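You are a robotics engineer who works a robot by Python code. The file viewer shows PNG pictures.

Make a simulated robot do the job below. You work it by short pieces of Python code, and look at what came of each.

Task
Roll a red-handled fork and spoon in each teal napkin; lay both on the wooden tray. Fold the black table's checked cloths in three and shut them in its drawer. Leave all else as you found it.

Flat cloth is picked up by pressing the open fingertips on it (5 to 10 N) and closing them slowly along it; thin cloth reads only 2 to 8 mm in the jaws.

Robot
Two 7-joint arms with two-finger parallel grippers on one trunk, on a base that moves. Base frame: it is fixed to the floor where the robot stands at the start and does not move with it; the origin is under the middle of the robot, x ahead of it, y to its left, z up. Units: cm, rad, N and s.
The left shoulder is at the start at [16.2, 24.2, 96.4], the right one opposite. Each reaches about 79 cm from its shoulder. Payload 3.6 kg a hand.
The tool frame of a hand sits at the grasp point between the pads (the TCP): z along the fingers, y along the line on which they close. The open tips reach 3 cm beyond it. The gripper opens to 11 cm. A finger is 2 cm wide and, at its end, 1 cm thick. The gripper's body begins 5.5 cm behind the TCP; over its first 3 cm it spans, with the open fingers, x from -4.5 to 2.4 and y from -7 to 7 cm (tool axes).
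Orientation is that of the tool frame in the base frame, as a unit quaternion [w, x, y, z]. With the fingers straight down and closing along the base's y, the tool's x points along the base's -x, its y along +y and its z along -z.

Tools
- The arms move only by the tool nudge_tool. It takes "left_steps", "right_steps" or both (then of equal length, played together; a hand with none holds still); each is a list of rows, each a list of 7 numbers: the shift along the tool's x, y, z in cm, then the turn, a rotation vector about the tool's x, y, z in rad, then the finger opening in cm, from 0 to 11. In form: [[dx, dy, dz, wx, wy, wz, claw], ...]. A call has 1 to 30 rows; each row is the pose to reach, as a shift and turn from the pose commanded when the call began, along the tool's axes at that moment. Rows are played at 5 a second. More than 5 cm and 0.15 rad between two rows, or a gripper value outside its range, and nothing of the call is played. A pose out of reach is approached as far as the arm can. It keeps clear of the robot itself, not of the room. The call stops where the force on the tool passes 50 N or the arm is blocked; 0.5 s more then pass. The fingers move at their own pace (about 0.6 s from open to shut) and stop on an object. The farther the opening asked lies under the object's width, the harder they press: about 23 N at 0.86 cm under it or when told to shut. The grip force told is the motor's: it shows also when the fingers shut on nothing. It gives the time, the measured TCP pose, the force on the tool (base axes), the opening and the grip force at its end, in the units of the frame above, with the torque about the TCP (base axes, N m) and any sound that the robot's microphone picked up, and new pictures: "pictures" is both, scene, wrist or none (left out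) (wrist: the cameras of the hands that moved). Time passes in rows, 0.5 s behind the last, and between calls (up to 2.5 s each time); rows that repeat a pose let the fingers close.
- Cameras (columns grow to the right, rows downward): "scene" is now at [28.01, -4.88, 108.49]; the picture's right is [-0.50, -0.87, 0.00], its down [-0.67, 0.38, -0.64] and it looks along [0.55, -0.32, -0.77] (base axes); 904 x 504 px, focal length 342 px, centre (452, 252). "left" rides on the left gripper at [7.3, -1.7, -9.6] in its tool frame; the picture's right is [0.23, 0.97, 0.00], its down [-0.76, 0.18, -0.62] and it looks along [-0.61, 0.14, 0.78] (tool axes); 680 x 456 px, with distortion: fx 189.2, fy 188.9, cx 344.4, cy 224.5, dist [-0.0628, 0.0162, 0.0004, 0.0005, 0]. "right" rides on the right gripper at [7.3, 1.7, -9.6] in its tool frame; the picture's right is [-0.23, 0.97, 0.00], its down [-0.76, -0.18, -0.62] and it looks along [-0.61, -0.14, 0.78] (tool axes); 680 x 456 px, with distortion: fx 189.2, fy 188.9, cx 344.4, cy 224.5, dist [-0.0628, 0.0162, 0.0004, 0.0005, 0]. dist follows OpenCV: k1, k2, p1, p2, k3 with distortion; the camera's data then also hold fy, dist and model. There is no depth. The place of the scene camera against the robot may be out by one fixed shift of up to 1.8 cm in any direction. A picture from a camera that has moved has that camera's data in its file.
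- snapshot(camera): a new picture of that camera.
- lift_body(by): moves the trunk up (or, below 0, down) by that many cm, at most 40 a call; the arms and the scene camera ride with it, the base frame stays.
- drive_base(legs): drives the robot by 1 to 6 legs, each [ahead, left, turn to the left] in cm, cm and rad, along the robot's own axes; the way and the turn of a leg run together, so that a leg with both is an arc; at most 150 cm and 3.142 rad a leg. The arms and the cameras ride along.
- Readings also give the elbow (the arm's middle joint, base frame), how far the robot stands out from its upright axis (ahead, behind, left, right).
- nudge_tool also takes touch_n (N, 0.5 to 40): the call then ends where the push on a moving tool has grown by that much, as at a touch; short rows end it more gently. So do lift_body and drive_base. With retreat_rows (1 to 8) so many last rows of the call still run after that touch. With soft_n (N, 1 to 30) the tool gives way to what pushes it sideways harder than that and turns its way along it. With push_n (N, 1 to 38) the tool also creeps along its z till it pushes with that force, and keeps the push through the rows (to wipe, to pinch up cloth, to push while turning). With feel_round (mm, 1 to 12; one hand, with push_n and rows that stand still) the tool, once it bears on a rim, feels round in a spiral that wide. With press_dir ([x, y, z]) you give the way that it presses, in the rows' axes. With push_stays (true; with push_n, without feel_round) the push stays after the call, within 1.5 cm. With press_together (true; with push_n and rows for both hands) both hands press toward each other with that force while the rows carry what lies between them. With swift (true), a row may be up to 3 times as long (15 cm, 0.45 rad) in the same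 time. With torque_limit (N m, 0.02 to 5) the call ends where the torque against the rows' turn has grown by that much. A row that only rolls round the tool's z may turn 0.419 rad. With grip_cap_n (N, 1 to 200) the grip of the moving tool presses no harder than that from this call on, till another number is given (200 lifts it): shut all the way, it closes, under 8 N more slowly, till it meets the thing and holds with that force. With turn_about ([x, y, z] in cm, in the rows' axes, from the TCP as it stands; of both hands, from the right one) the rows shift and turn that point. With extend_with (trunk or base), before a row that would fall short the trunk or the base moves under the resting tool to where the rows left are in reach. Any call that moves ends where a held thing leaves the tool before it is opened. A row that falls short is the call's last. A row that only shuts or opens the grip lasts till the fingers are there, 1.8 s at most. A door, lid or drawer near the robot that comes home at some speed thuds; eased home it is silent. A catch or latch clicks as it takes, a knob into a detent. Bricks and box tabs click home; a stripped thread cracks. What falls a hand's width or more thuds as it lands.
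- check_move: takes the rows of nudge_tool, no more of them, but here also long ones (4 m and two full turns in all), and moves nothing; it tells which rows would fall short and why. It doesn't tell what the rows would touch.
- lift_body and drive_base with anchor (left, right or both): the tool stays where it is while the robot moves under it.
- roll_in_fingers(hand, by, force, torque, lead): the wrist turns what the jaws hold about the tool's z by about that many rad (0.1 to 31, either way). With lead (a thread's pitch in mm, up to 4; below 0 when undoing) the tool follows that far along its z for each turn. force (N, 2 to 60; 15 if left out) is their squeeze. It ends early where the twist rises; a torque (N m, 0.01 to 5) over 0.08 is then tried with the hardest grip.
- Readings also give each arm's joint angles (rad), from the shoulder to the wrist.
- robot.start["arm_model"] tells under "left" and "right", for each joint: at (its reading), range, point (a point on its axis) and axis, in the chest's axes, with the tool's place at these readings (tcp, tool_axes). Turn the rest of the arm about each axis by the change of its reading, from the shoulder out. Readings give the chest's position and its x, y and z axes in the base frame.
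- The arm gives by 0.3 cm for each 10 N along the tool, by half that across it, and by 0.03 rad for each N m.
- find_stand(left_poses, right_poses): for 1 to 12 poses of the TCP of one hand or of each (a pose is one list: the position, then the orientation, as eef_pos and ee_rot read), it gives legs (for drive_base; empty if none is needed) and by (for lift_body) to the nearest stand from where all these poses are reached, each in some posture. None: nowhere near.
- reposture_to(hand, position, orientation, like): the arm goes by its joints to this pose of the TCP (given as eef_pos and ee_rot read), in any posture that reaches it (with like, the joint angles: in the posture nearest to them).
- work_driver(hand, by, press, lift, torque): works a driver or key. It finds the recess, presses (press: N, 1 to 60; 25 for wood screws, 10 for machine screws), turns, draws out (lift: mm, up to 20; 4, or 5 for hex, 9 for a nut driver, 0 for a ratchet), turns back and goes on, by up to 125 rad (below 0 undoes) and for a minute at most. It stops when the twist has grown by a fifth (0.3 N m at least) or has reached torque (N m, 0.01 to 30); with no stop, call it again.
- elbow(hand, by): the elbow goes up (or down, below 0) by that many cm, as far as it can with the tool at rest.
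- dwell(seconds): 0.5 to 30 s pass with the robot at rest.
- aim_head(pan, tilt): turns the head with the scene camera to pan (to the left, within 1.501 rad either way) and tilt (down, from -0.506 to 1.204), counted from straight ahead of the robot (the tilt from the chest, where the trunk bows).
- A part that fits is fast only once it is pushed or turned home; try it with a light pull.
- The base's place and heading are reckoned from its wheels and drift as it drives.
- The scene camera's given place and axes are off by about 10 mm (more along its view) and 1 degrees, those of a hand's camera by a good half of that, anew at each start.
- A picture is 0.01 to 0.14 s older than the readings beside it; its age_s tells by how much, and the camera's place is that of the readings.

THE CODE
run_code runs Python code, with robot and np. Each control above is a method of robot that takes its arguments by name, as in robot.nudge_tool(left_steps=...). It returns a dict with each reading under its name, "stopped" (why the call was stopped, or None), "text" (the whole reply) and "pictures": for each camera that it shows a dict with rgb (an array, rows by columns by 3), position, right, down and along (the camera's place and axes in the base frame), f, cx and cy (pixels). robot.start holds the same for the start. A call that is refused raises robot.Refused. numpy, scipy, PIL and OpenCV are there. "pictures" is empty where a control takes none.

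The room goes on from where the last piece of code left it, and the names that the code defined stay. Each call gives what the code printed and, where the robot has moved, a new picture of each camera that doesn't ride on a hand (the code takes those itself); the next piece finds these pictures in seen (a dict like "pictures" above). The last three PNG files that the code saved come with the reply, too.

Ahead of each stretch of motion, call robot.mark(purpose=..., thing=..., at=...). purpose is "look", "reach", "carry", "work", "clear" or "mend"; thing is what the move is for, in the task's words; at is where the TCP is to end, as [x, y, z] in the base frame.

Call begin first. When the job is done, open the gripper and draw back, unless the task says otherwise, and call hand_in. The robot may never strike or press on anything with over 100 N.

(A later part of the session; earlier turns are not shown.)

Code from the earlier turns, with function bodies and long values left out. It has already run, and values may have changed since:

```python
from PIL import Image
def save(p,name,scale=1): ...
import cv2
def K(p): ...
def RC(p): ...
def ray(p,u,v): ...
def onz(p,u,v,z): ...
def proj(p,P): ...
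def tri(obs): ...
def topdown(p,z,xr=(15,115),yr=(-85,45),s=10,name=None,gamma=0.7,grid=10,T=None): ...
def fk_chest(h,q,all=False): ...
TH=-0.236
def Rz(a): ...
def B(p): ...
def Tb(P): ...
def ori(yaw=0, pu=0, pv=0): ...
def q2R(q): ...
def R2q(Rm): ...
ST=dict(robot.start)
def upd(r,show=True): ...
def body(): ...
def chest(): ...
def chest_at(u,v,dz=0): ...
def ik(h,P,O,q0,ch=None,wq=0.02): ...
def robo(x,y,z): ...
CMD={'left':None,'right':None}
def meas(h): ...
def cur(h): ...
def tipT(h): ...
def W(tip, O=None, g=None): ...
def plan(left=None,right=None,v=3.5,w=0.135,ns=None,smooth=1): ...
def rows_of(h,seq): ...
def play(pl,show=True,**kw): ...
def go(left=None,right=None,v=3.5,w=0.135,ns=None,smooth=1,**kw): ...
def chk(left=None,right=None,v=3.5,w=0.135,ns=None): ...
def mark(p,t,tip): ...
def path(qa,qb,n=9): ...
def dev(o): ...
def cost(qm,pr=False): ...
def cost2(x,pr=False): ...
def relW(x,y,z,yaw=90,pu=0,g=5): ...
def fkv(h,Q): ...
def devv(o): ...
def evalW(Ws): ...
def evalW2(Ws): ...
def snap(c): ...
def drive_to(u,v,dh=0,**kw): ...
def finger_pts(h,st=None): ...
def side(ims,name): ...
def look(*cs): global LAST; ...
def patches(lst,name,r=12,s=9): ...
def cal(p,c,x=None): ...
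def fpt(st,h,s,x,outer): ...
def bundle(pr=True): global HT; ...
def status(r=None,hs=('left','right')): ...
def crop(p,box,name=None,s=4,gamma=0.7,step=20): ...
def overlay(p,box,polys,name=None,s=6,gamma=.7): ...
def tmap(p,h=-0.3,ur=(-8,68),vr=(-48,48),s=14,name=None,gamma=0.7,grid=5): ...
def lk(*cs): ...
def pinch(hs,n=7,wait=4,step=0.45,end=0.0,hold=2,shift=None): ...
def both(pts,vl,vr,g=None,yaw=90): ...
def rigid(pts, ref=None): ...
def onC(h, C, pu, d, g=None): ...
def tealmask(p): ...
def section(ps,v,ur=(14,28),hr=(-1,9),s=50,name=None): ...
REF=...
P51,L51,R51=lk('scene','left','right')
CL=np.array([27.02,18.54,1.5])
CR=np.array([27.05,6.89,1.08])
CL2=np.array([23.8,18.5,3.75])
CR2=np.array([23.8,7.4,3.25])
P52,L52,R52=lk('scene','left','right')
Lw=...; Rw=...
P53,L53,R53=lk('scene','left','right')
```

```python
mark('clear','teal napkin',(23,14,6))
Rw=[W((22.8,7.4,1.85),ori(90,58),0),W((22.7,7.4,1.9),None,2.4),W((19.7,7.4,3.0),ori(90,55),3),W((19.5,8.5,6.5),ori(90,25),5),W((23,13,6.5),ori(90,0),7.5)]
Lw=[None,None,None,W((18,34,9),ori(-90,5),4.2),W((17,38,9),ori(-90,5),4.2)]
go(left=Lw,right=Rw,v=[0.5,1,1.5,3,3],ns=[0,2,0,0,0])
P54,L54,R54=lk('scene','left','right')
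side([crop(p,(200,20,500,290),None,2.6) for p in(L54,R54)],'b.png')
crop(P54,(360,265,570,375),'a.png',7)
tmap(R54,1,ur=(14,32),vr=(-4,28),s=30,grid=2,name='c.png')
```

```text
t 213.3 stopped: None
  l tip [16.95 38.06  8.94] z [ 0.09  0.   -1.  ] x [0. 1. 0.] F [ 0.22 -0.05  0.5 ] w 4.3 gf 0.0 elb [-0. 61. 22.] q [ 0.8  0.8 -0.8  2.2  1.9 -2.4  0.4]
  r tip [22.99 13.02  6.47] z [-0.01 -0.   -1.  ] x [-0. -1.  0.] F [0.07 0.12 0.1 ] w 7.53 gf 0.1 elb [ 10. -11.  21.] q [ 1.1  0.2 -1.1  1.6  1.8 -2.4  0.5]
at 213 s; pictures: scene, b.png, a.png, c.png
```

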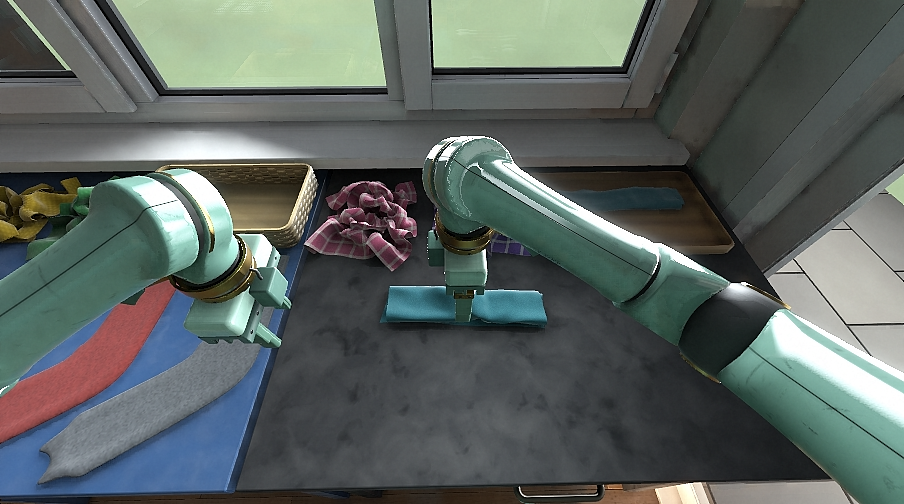

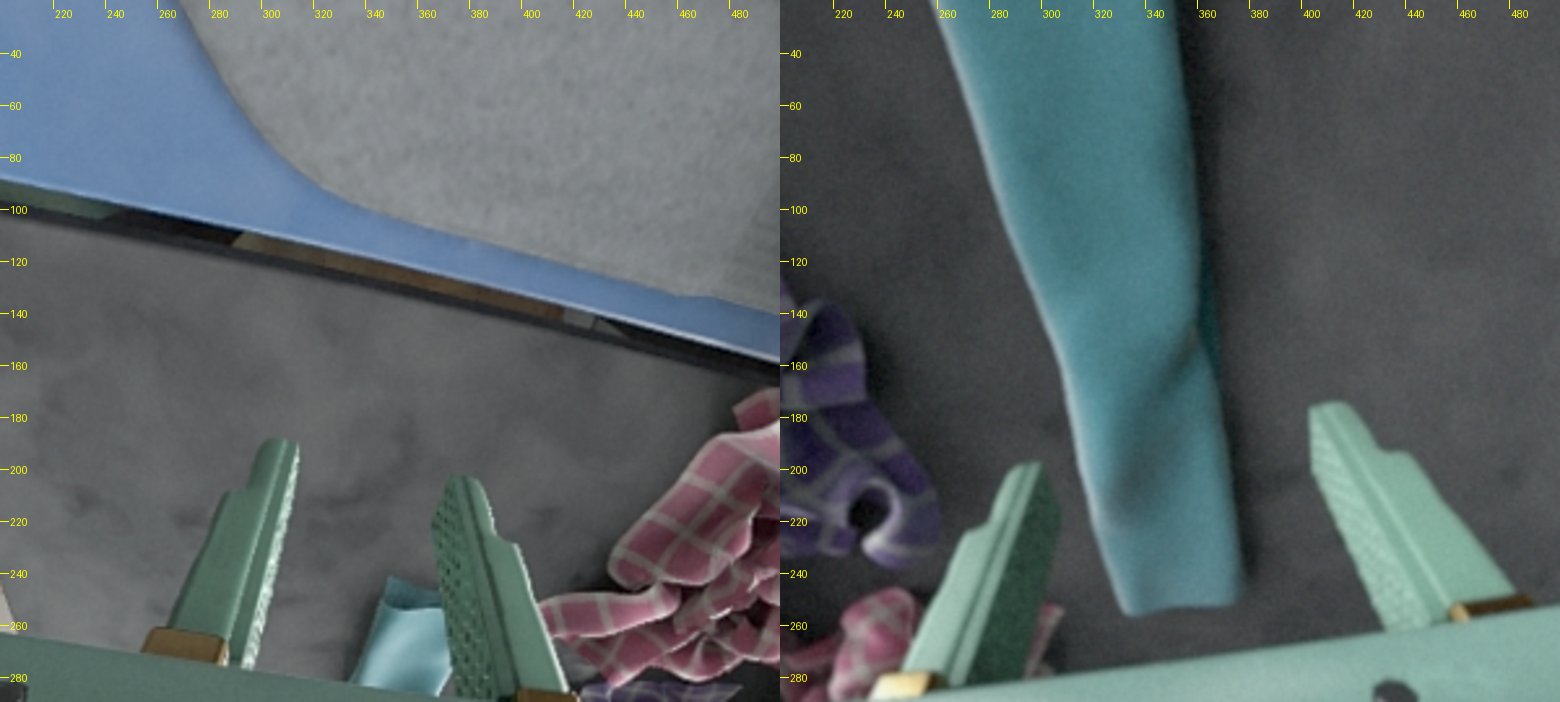

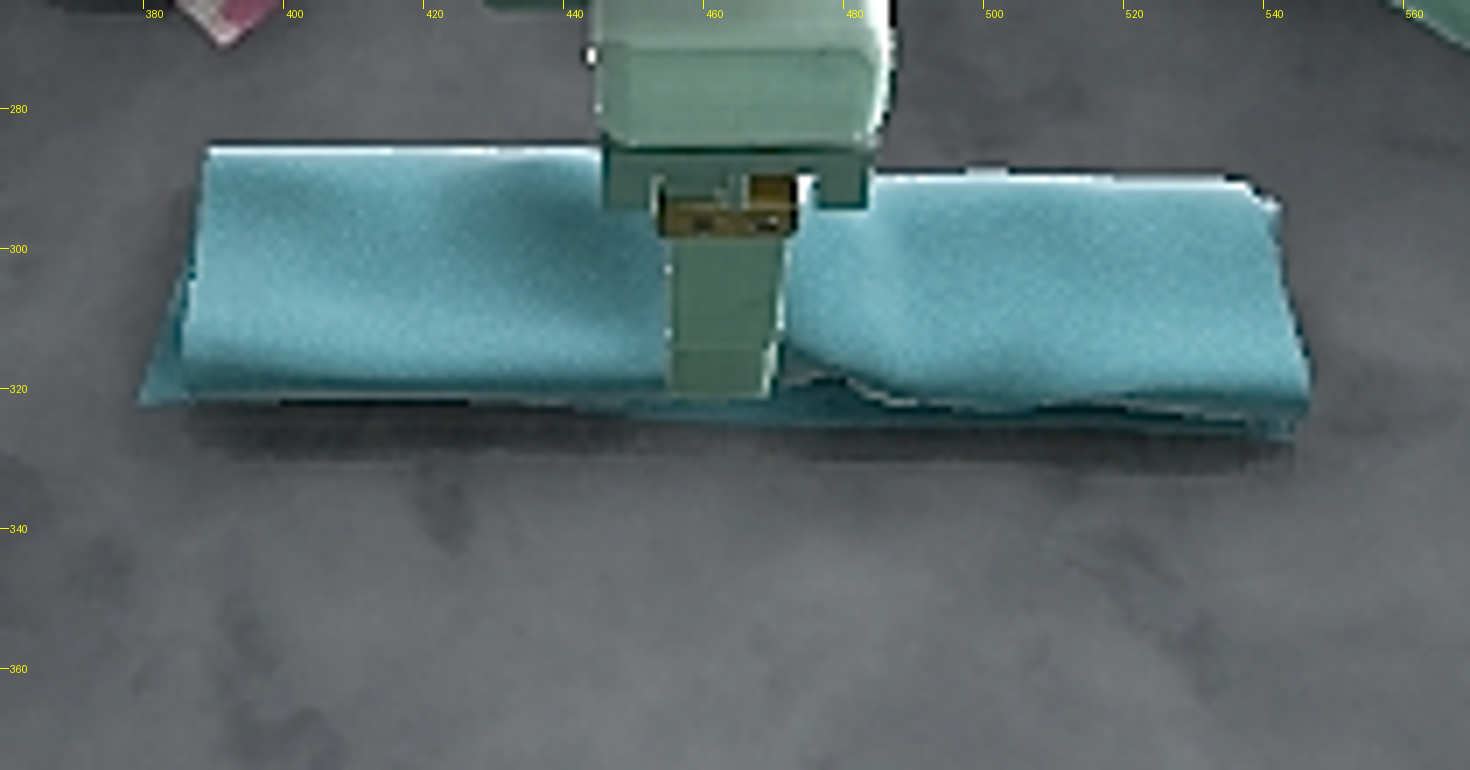

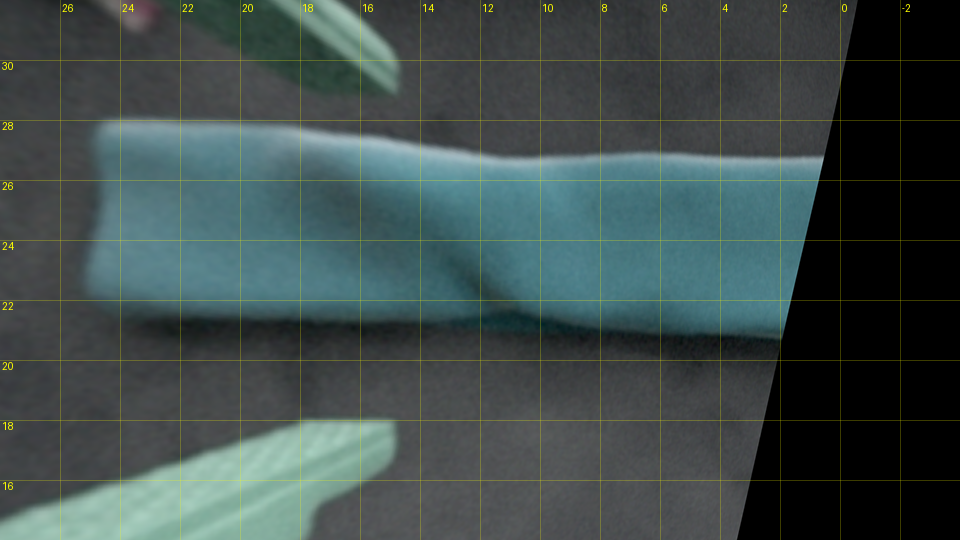

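```python
CMD['right']=None
mark('reach','teal napkin',(24.3,15.3,0.05))
go(right=[W((24.2,15.2,3.5),ori(87),7.8),W((24.3,15.3,0.05))],v=[2,1.1],show=False)
go(right=[W(None,None,1.5),W(None,None,0)],ns=[5,2],grip_cap_n=14)
P55,R55=lk('scene','right')
side([crop(P55,(360,265,570,375),None,5),crop(R55,(200,20,500,290),None,2)],'a.png')
```

```text
t 218.6 stopped: None
  l tip [16.97 38.03  8.94] z [ 0.09  0.   -1.  ] x [0. 1. 0.] F [0.8  0.09 0.4 ] w 4.3 gf 0.1 elb [-0. 61. 22.] q [ 0.8  0.8 -0.8  2.2  1.9 -2.4  0.4]
  r tip [24.37 15.31  0.02] z [ 0.  0. -1.] x [-0.05 -1.   -0.  ] F [-0.1  -0.02  0.6 ] w 1.93 gf 14.1 elb [ 7. -8. 18.] q [ 1.   0.1 -1.   1.4  1.5 -2.2  0.3]
  extra {'left_mean force': [0.83, -0.19, 0.26], 'right_mean force': [0.07, 0.05, 0.18]}
at 219 s; pictures: scene, a.png
```

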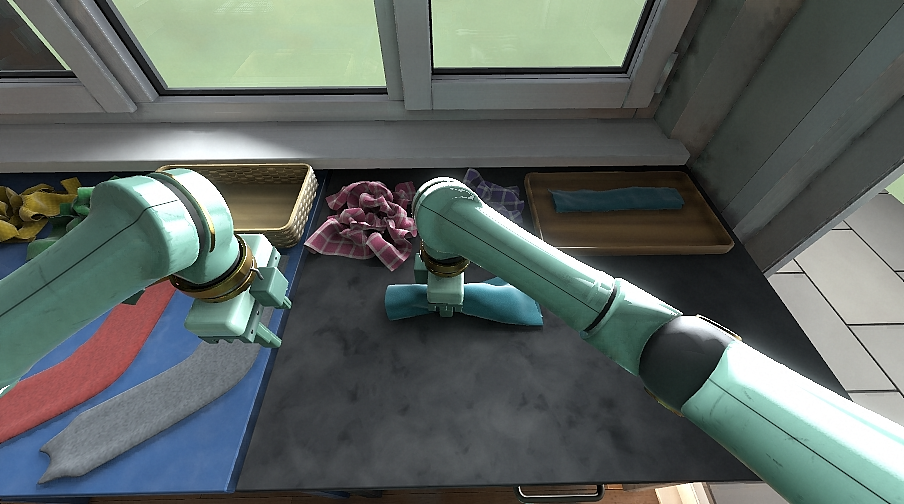

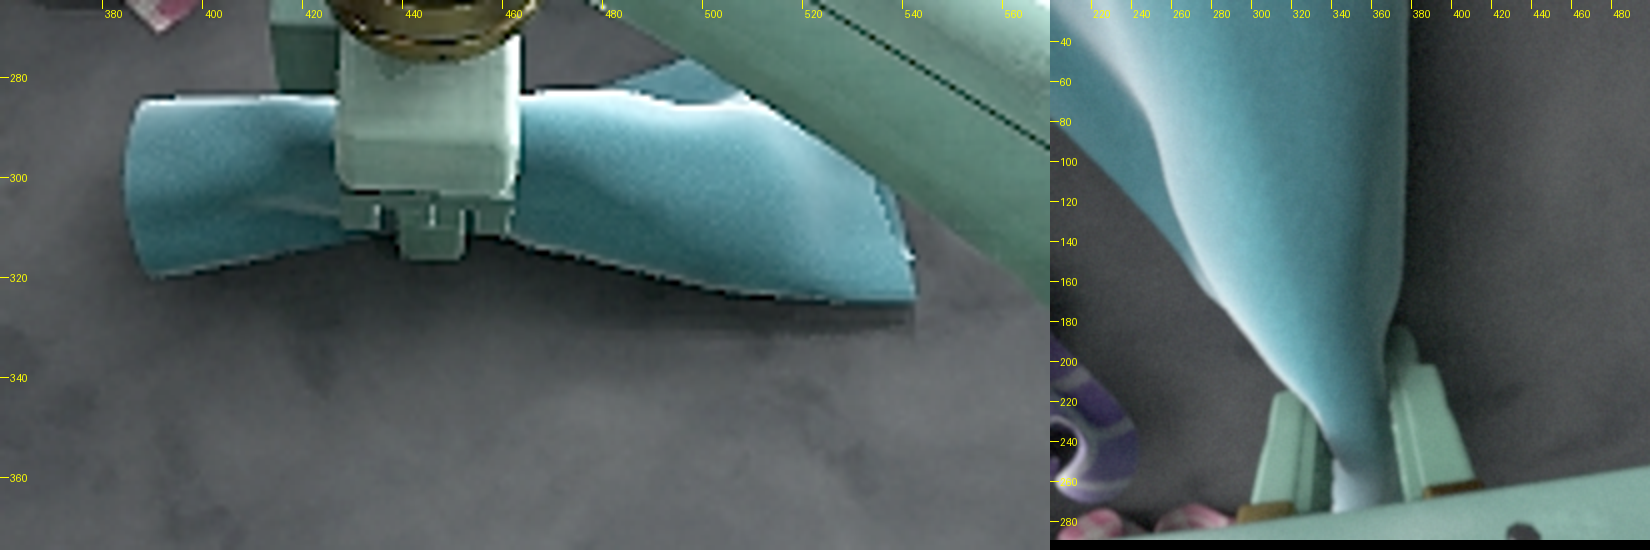

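```python
mark('carry','teal napkin',(22,13,8))
go(right=[W((24,15.2,4)),W((22,13,8),ori(90))],v=2)
P56,L56,R56=lk('scene','left','right')
side([crop(P56,(360,255,600,375),None,4),crop(R56,(150,0,500,290),None,2)],'a.png')
crop(L56,(200,120,520,320),'b.png',4)
print(robot.dwell(seconds=0.5)['right_force'] if False else '')
```

```text
t 220.1 stopped: None
  l tip [16.97 38.04  8.92] z [ 0.09  0.   -1.  ] x [0. 1. 0.] F [ 1.04 -0.06  0.3 ] w 4.3 gf 0.1 elb [-0. 61. 22.] q [ 0.8  0.8 -0.8  2.2  1.9 -2.4  0.4]
  r tip [21.96 12.99  7.98] z [ 0.  0. -1.] x [ 0. -1.  0.] F [ 0.05  0.22 -0.4 ] w 1.93 gf 13.1 elb [ 10. -12.  22.] q [ 1.1  0.2 -1.1  1.7  1.9 -2.5  0.6]
at 220 s; pictures: scene, a.png, b.png
```

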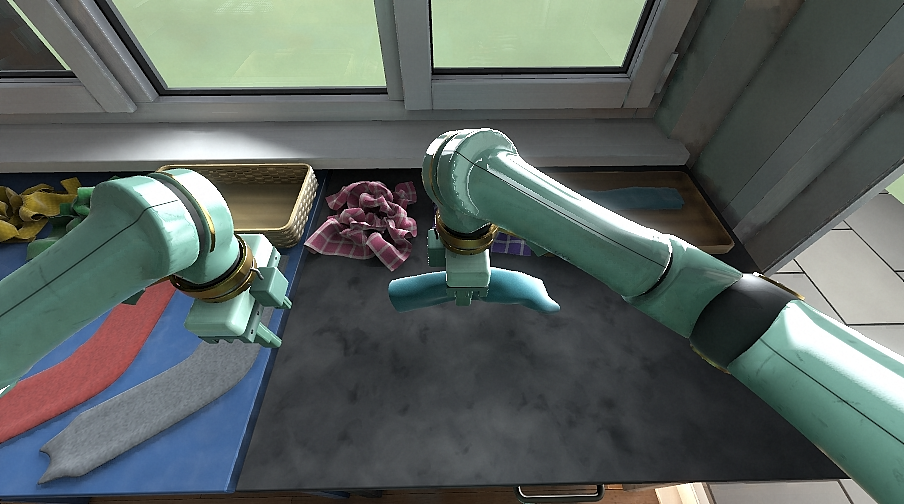

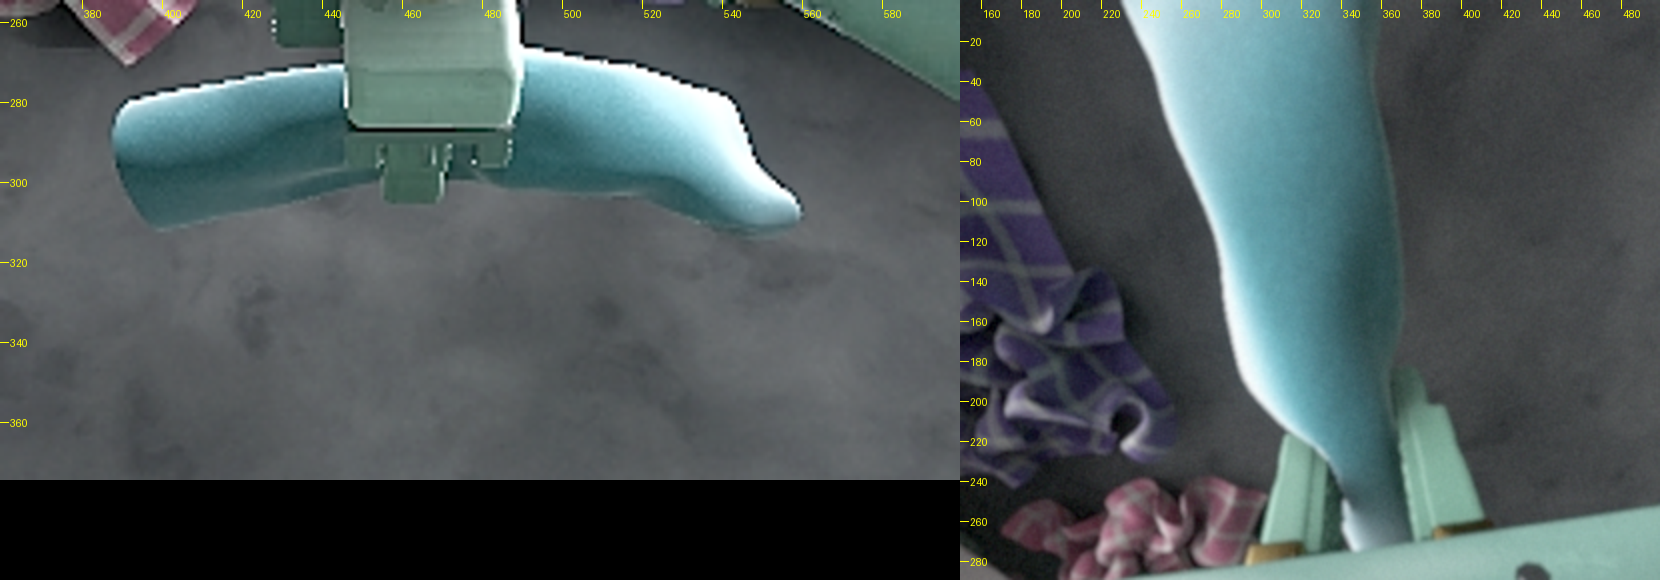

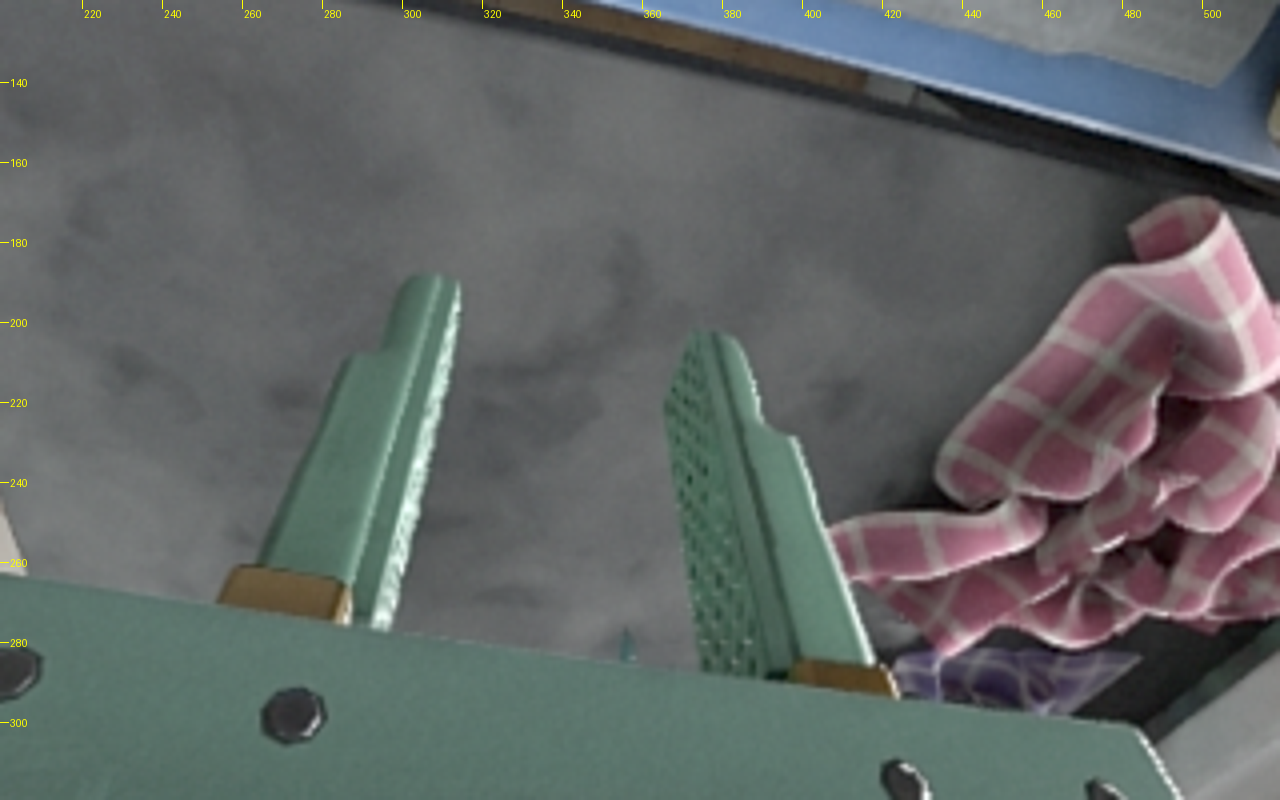

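```python
mark('look','teal napkin',(23.5,29.5,7.5))
wp=[W((23.5,29.5,7.5),ori(-90,0,-62),10)]
chk(left=wp)
go(left=wp,v=3)
L57=lk('left')
crop(L57,(240,150,460,300),'a.png',7,0.55)
```

```text
9 rows: every row is in reach
t 222.5 stopped: None
  l tip [23.45 29.56  7.47] z [ 0.01 -0.89 -0.46] x [ 0.    0.46 -0.89] F [ 0.84 -0.52  0.8 ] w 10.0 gf 0.1 elb [-5. 52. 13.] q [ 0.5  0.4 -0.1  1.6  2.1 -1.9 -0.7]
  r tip [22.02 13.    7.93] z [ 0.  0. -1.] x [ 0. -1.  0.] F [ 0.   0.  -0.6] w 1.93 gf 13.9 elb [ 10. -12.  22.] q [ 1.1  0.2 -1.1  1.7  1.9 -2.5  0.6]
at 223 s; pictures: scene, a.png
```

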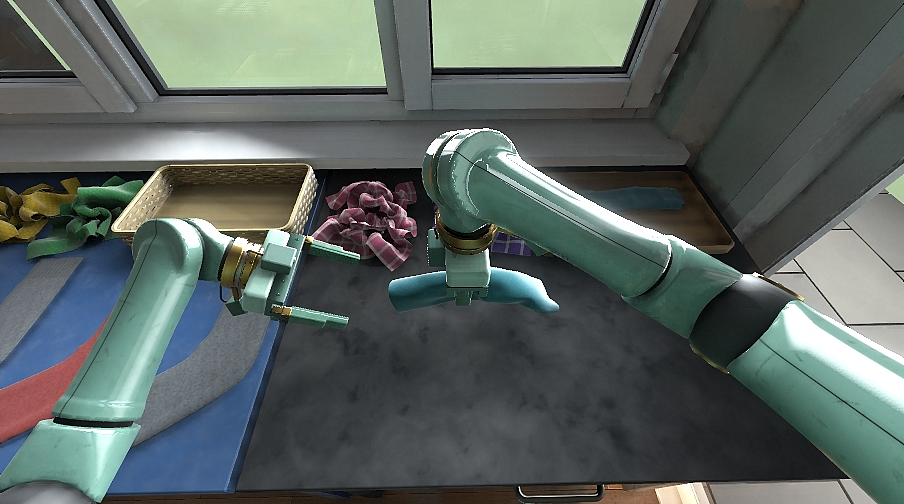

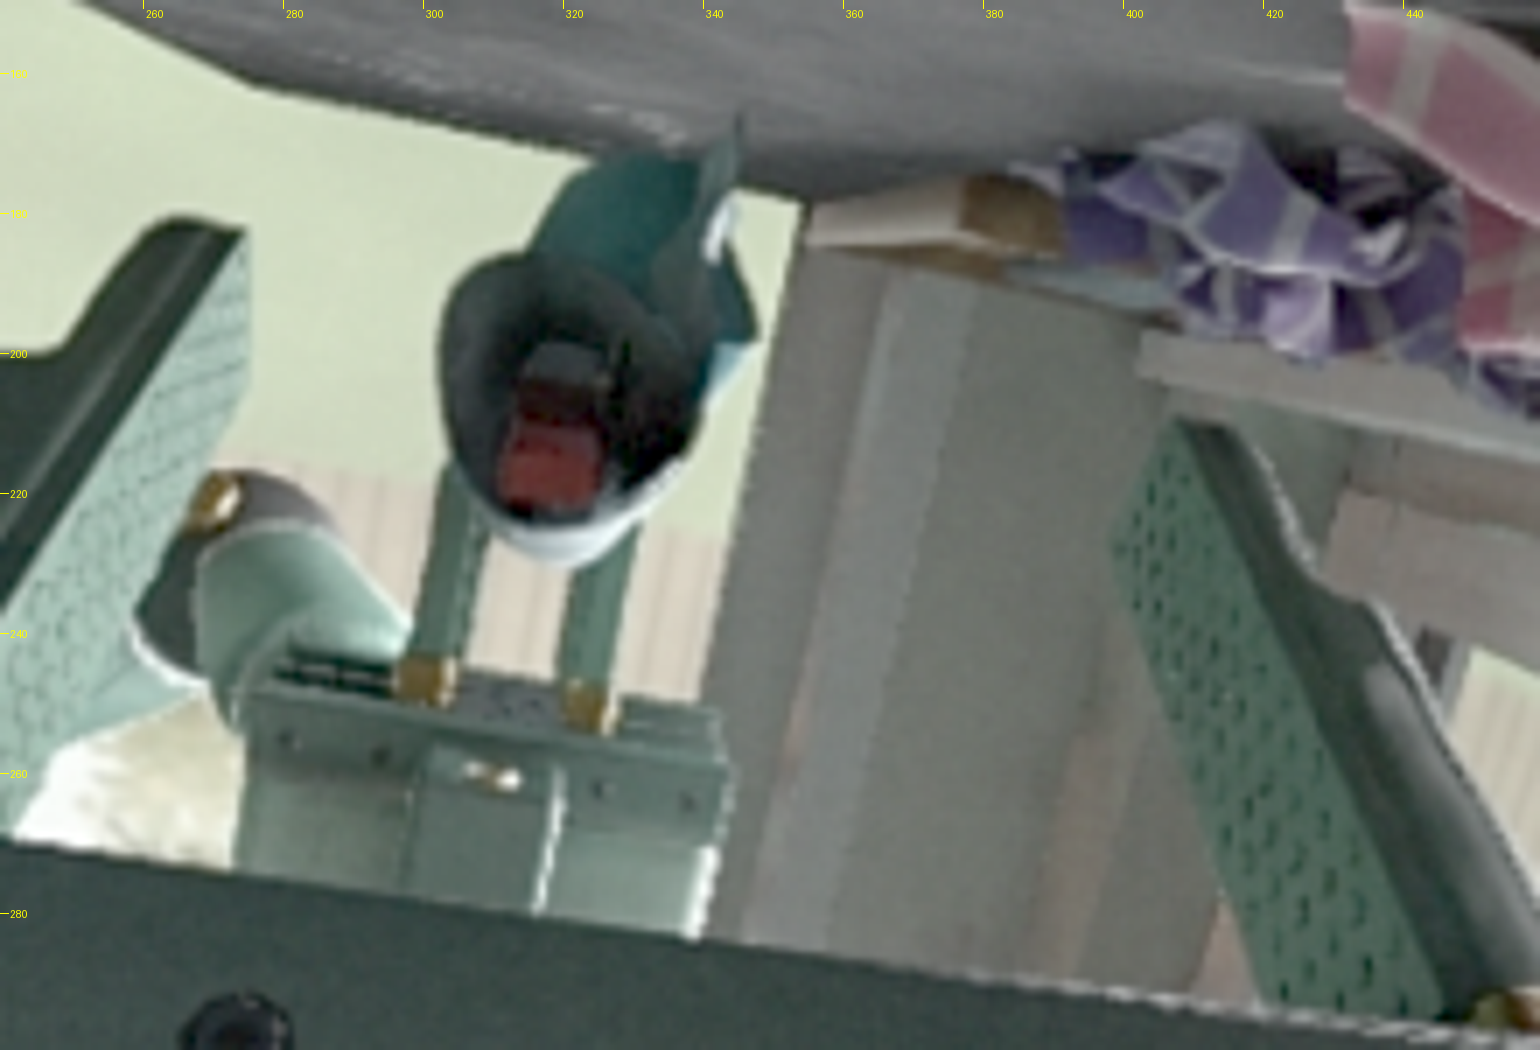

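```python
def avg(c,n=8):
    ps=[lk(c) for _ in range(n)]; q=dict(ps[0]); q['rgb']=np.mean([p['rgb'].astype(float) for p in ps],0); return q
def view(p,eye_target,up=(0,0,1),fov=40,size=900,gamma=.5):
    # re-render the picture as an upright virtual camera aimed at a table-frame point
    o=np.array(p['position']); z=B(eye_target)-o; z/=np.linalg.norm(z); upb=Rz(TH)@np.array(up,float); x=np.cross(z,upb); x/=np.linalg.norm(x); y=np.cross(z,x)
    t=np.tan(np.radians(fov/2)); g=np.linspace(-t,t,size); X,Y=np.meshgrid(g,g)
    uv=proj(p,o+20*(z+X.reshape(-1,1)*x+Y.reshape(-1,1)*y)).astype('float32')
    a=((np.array(p['rgb'],float)/255).clip(0,1)**gamma*255).astype('float32')
    return Image.fromarray(cv2.remap(a,uv[:,0].reshape(X.shape),uv[:,1].reshape(X.shape),cv2.INTER_CUBIC).clip(0,255).astype('uint8'))
A=avg('left'); view(A,(22,22,7),fov=32,size=1000,gamma=.42).save('a.png')
```

```text
at 223 s; pictures: a.png
```

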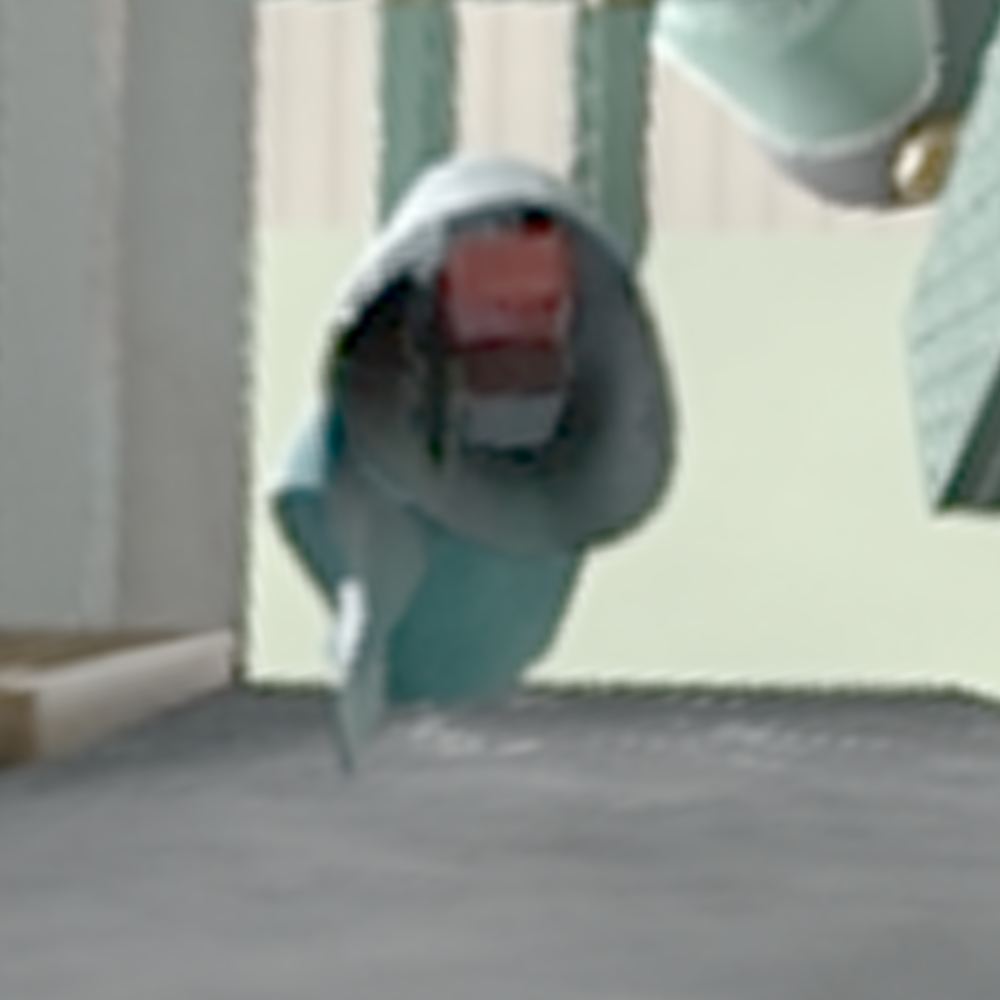

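```python
mark('look','teal napkin',(23.5,21.7,7))
wp=[W((23.5,21.7,7.0),ori(-90,0,-62),10)]
chk(left=wp)
go(left=wp,v=2,touch_n=4)
A=avg('left',10); view(A,(22,23,7.5),fov=42,size=1000,gamma=.42).save('a.png')
```

```text
3 rows: every row is in reach
t 226.2 stopped: None
  l tip [23.54 21.75  7.  ] z [ 0.   -0.89 -0.46] x [ 0.01  0.46 -0.89] F [ 0.48 -0.71  0.6 ] w 10.0 gf 0.1 elb [-4. 47. 11.] q [ 0.5  0.3 -0.2  1.7  1.9 -1.8 -0.6]
  r tip [22.03 13.    7.92] z [ 0.  0. -1.] x [ 0. -1.  0.] F [ 0.17  0.14 -0.5 ] w 1.93 gf 13.2 elb [ 10. -12.  22.] q [ 1.1  0.2 -1.1  1.7  1.9 -2.5  0.6]
at 226 s; pictures: scene, a.png
```

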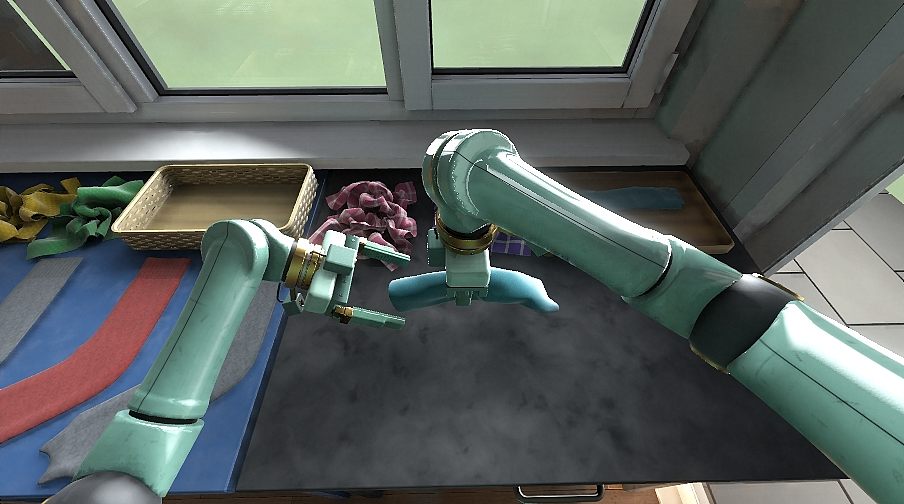

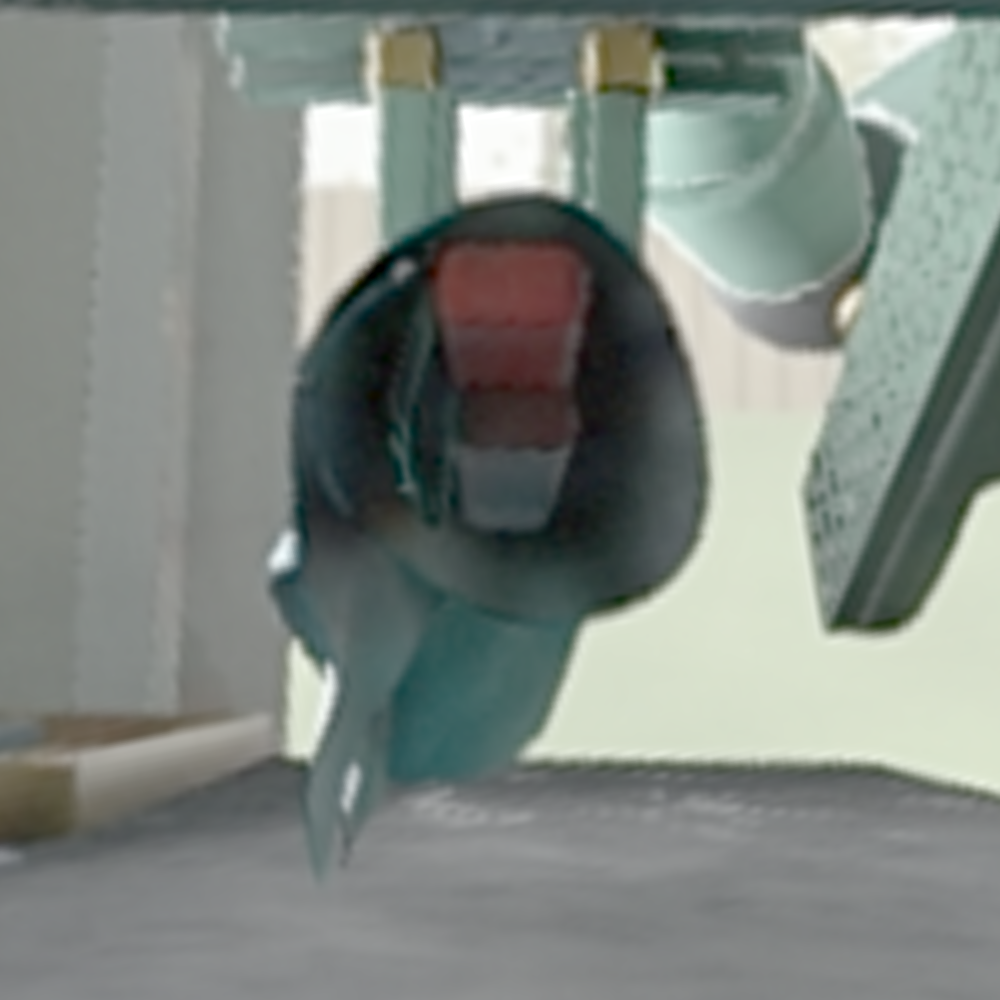

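```python
CMD['left']=None
mark('clear','teal napkin',(22,40,12))
go(left=[W((23.5,31,8),ori(-90,0,-55),8),W((22,41,12),ori(-90,0,-5),4)],right=[None,W((23,11,9.5),ori(90,0,-10))],v=3,show=False)
mark('carry','teal napkin',(43.3,-18.5,1.2))
wp=[W((29,-14,9),ori(90,8,-10)),W((34,-18.5,7.8),ori(90,12,-10))]
chk(right=wp+[W((43.3,-18.5,1.2),ori(90,16,-3))])
go(right=wp,v=[2.8,2])
P58,R58=lk('scene','right')
side([crop(P58,(520,150,780,300),None,4),crop(R58,(150,0,500,290),None,2)],'a.png')
```

```text
14 rows: every row is in reach
t 232.3 stopped: None
  l tip [21.91 40.95 12.12] z [ 0.   -0.08 -1.  ] x [-0.    1.   -0.08] F [ 0.09 -0.39  0.  ] w 4.0 gf 0.1 elb [ 2. 62. 25.] q [ 1.   0.8 -0.7  2.   2.1 -2.4  0.2]
  r tip [ 34.07 -18.49   7.69] z [ 0.21 -0.17 -0.96] x [-0.02 -0.99  0.17] F [-0.14  0.17 -1.2 ] w 1.93 gf 13.4 elb [  4. -28.  25.] q [ 1.1  0.8 -0.8  1.6  1.5 -2.  -0.4]
at 232 s; pictures: scene, a.png
```

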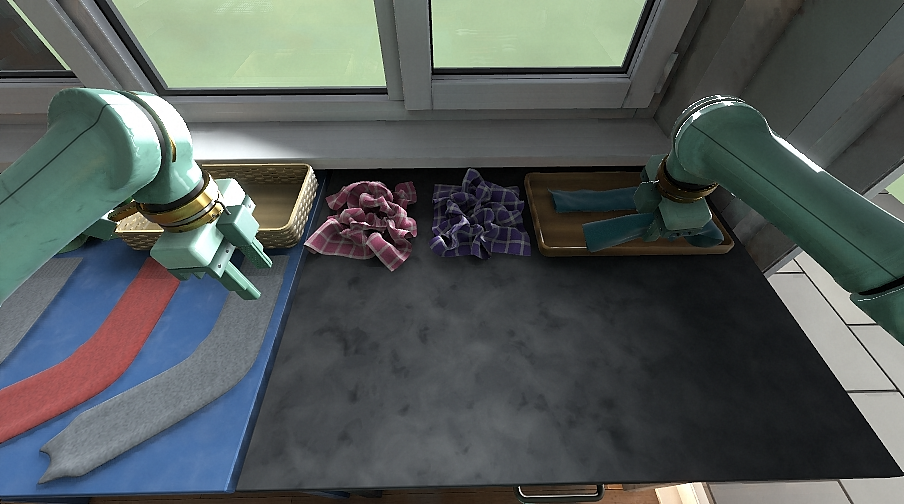

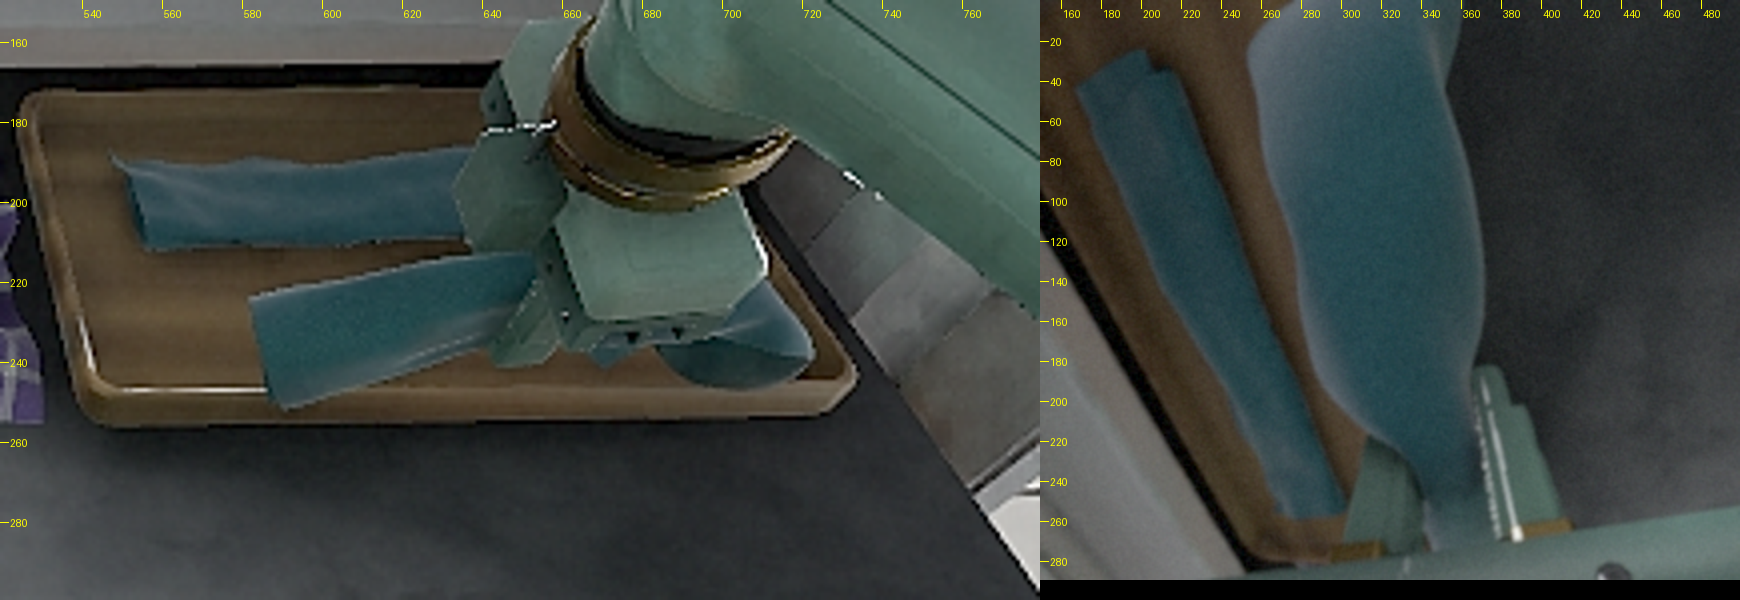

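```python
go(right=[W((36.7,-18,6.3),ori(90,13,-9)),W((40,-17.7,3.6),ori(90,14,-6)),W((42.3,-17.5,1.9),ori(90,15,-2))],v=1.3,show=False)
go(right=[W((43.1,-17.5,1.2)),W((43.3,-17.5,0.4))],v=0.4,touch_n=2,smooth=0)
P59,R59=lk('scene','right')
side([crop(P59,(520,150,780,300),None,4),crop(R59,(150,0,500,290),None,2)],'a.png')
```

```text
t 237.0 stopped: stopped in row 6 (right hand): the force on the tool changed by as much as was asked; the commanded pose now lies on the row's line, as far along as the tool got
  l tip [21.9  40.96 12.12] z [ 0.   -0.08 -1.  ] x [-0.    1.   -0.08] F [ 0.36 -0.22  0.3 ] w 4.0 gf 0.1 elb [ 2. 62. 25.] q [ 1.   0.8 -0.7  2.   2.1 -2.4  0.2]
  r tip [ 43.22 -17.5    0.93] z [ 0.26 -0.03 -0.96] x [-0.01 -1.    0.03] F [0.58 0.14 0.3 ] w 1.93 gf 13.5 elb [  9. -21.  25.] q [ 1.2  0.5 -0.8  0.9  1.2 -1.5 -0.9]
at 237 s; pictures: scene, a.png
```

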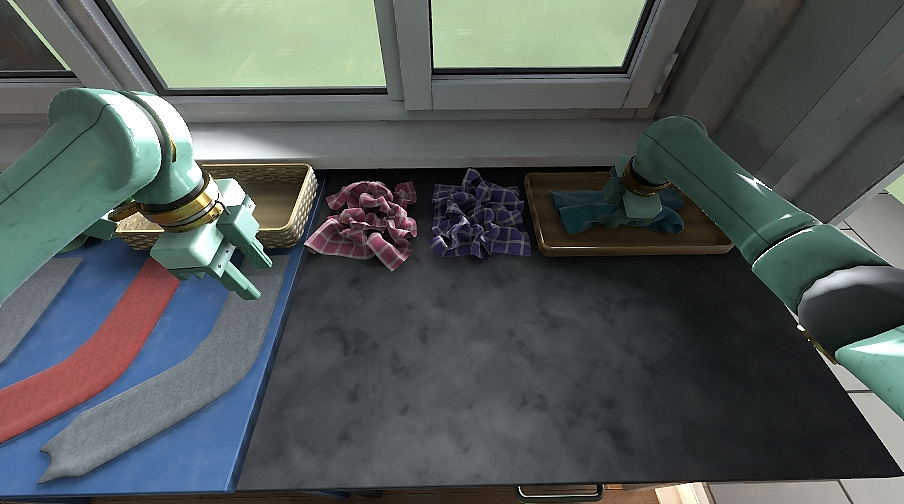

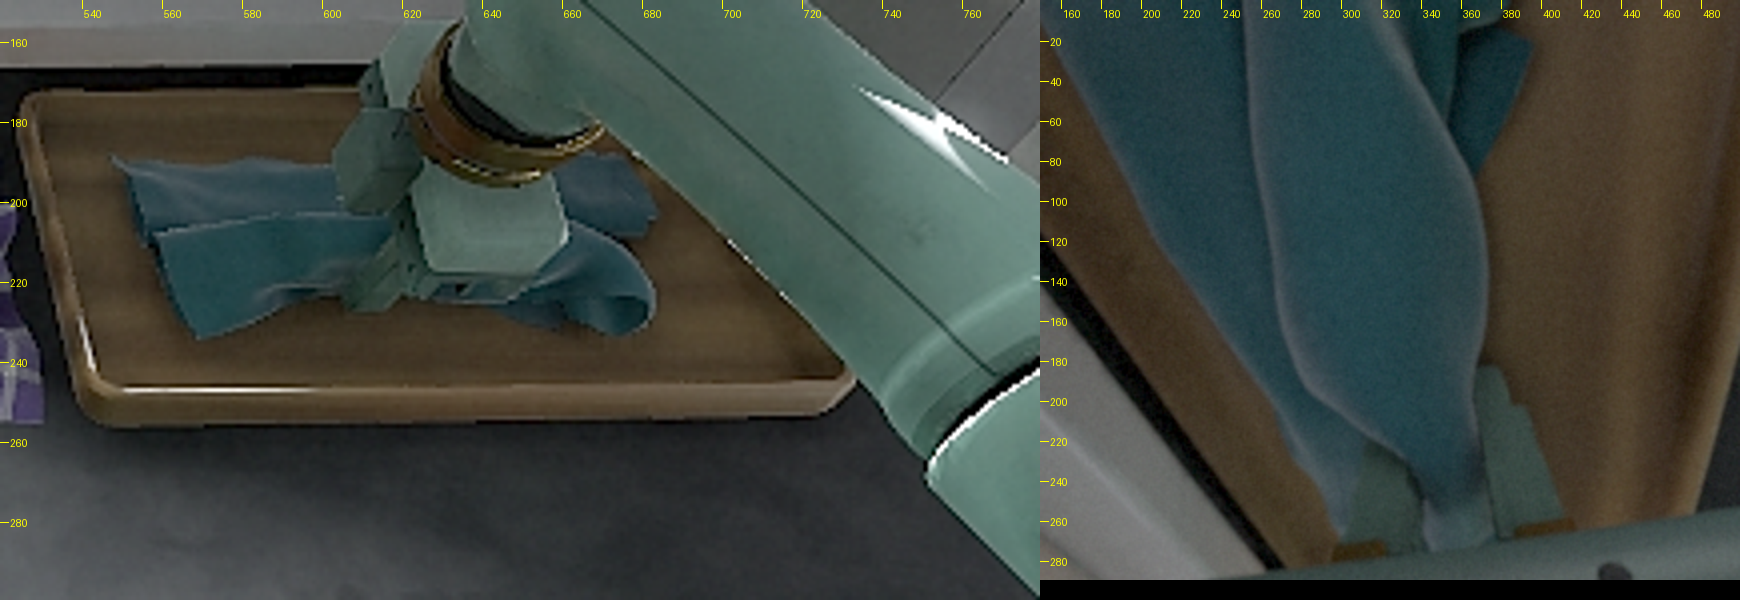

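```python
CMD['right']=None
mark('clear','teal napkin',(39,-17.5,9))
go(right=[W((43.0,-17.5,1.4),None,3.0),W((42.7,-17.5,2.2),None,4.0),W((41.2,-17.3,7.5),None,4.5)],ns=[2,1,0],v=2,grip_cap_n=200,show=False)
R60=avg('right',6)
go(right=[W((28,-12,11),ori(90,10),4)],v=3.5)
P61=avg('scene',6); R61=avg('right',6)
crop(P61,(520,160,740,270),'a.png',7,0.55)
side([tmap(R60,1.5,ur=(32,58),vr=(-40,0),s=22,grid=2,gamma=.5),tmap(R61,1.5,ur=(32,58),vr=(-40,0),s=22,grid=2,gamma=.5)],'b.png')
```

```text
t 240.0 stopped: None
  l tip [21.9  40.95 12.12] z [ 0.   -0.08 -1.  ] x [-0.    1.   -0.08] F [ 0.34 -0.12  0.4 ] w 4.0 gf 0.1 elb [ 2. 62. 25.] q [ 1.   0.8 -0.7  2.   2.1 -2.4  0.2]
  r tip [ 27.95 -12.1   10.93] z [ 0.18  0.   -0.98] x [ 0. -1. -0.] F [ 0.92  0.02 -0.2 ] w 4.03 gf 0.1 elb [  2. -30.  27.] q [ 1.1  0.8 -0.9  1.9  1.8 -2.1 -0.1]
at 240 s; pictures: scene, a.png, b.png
```

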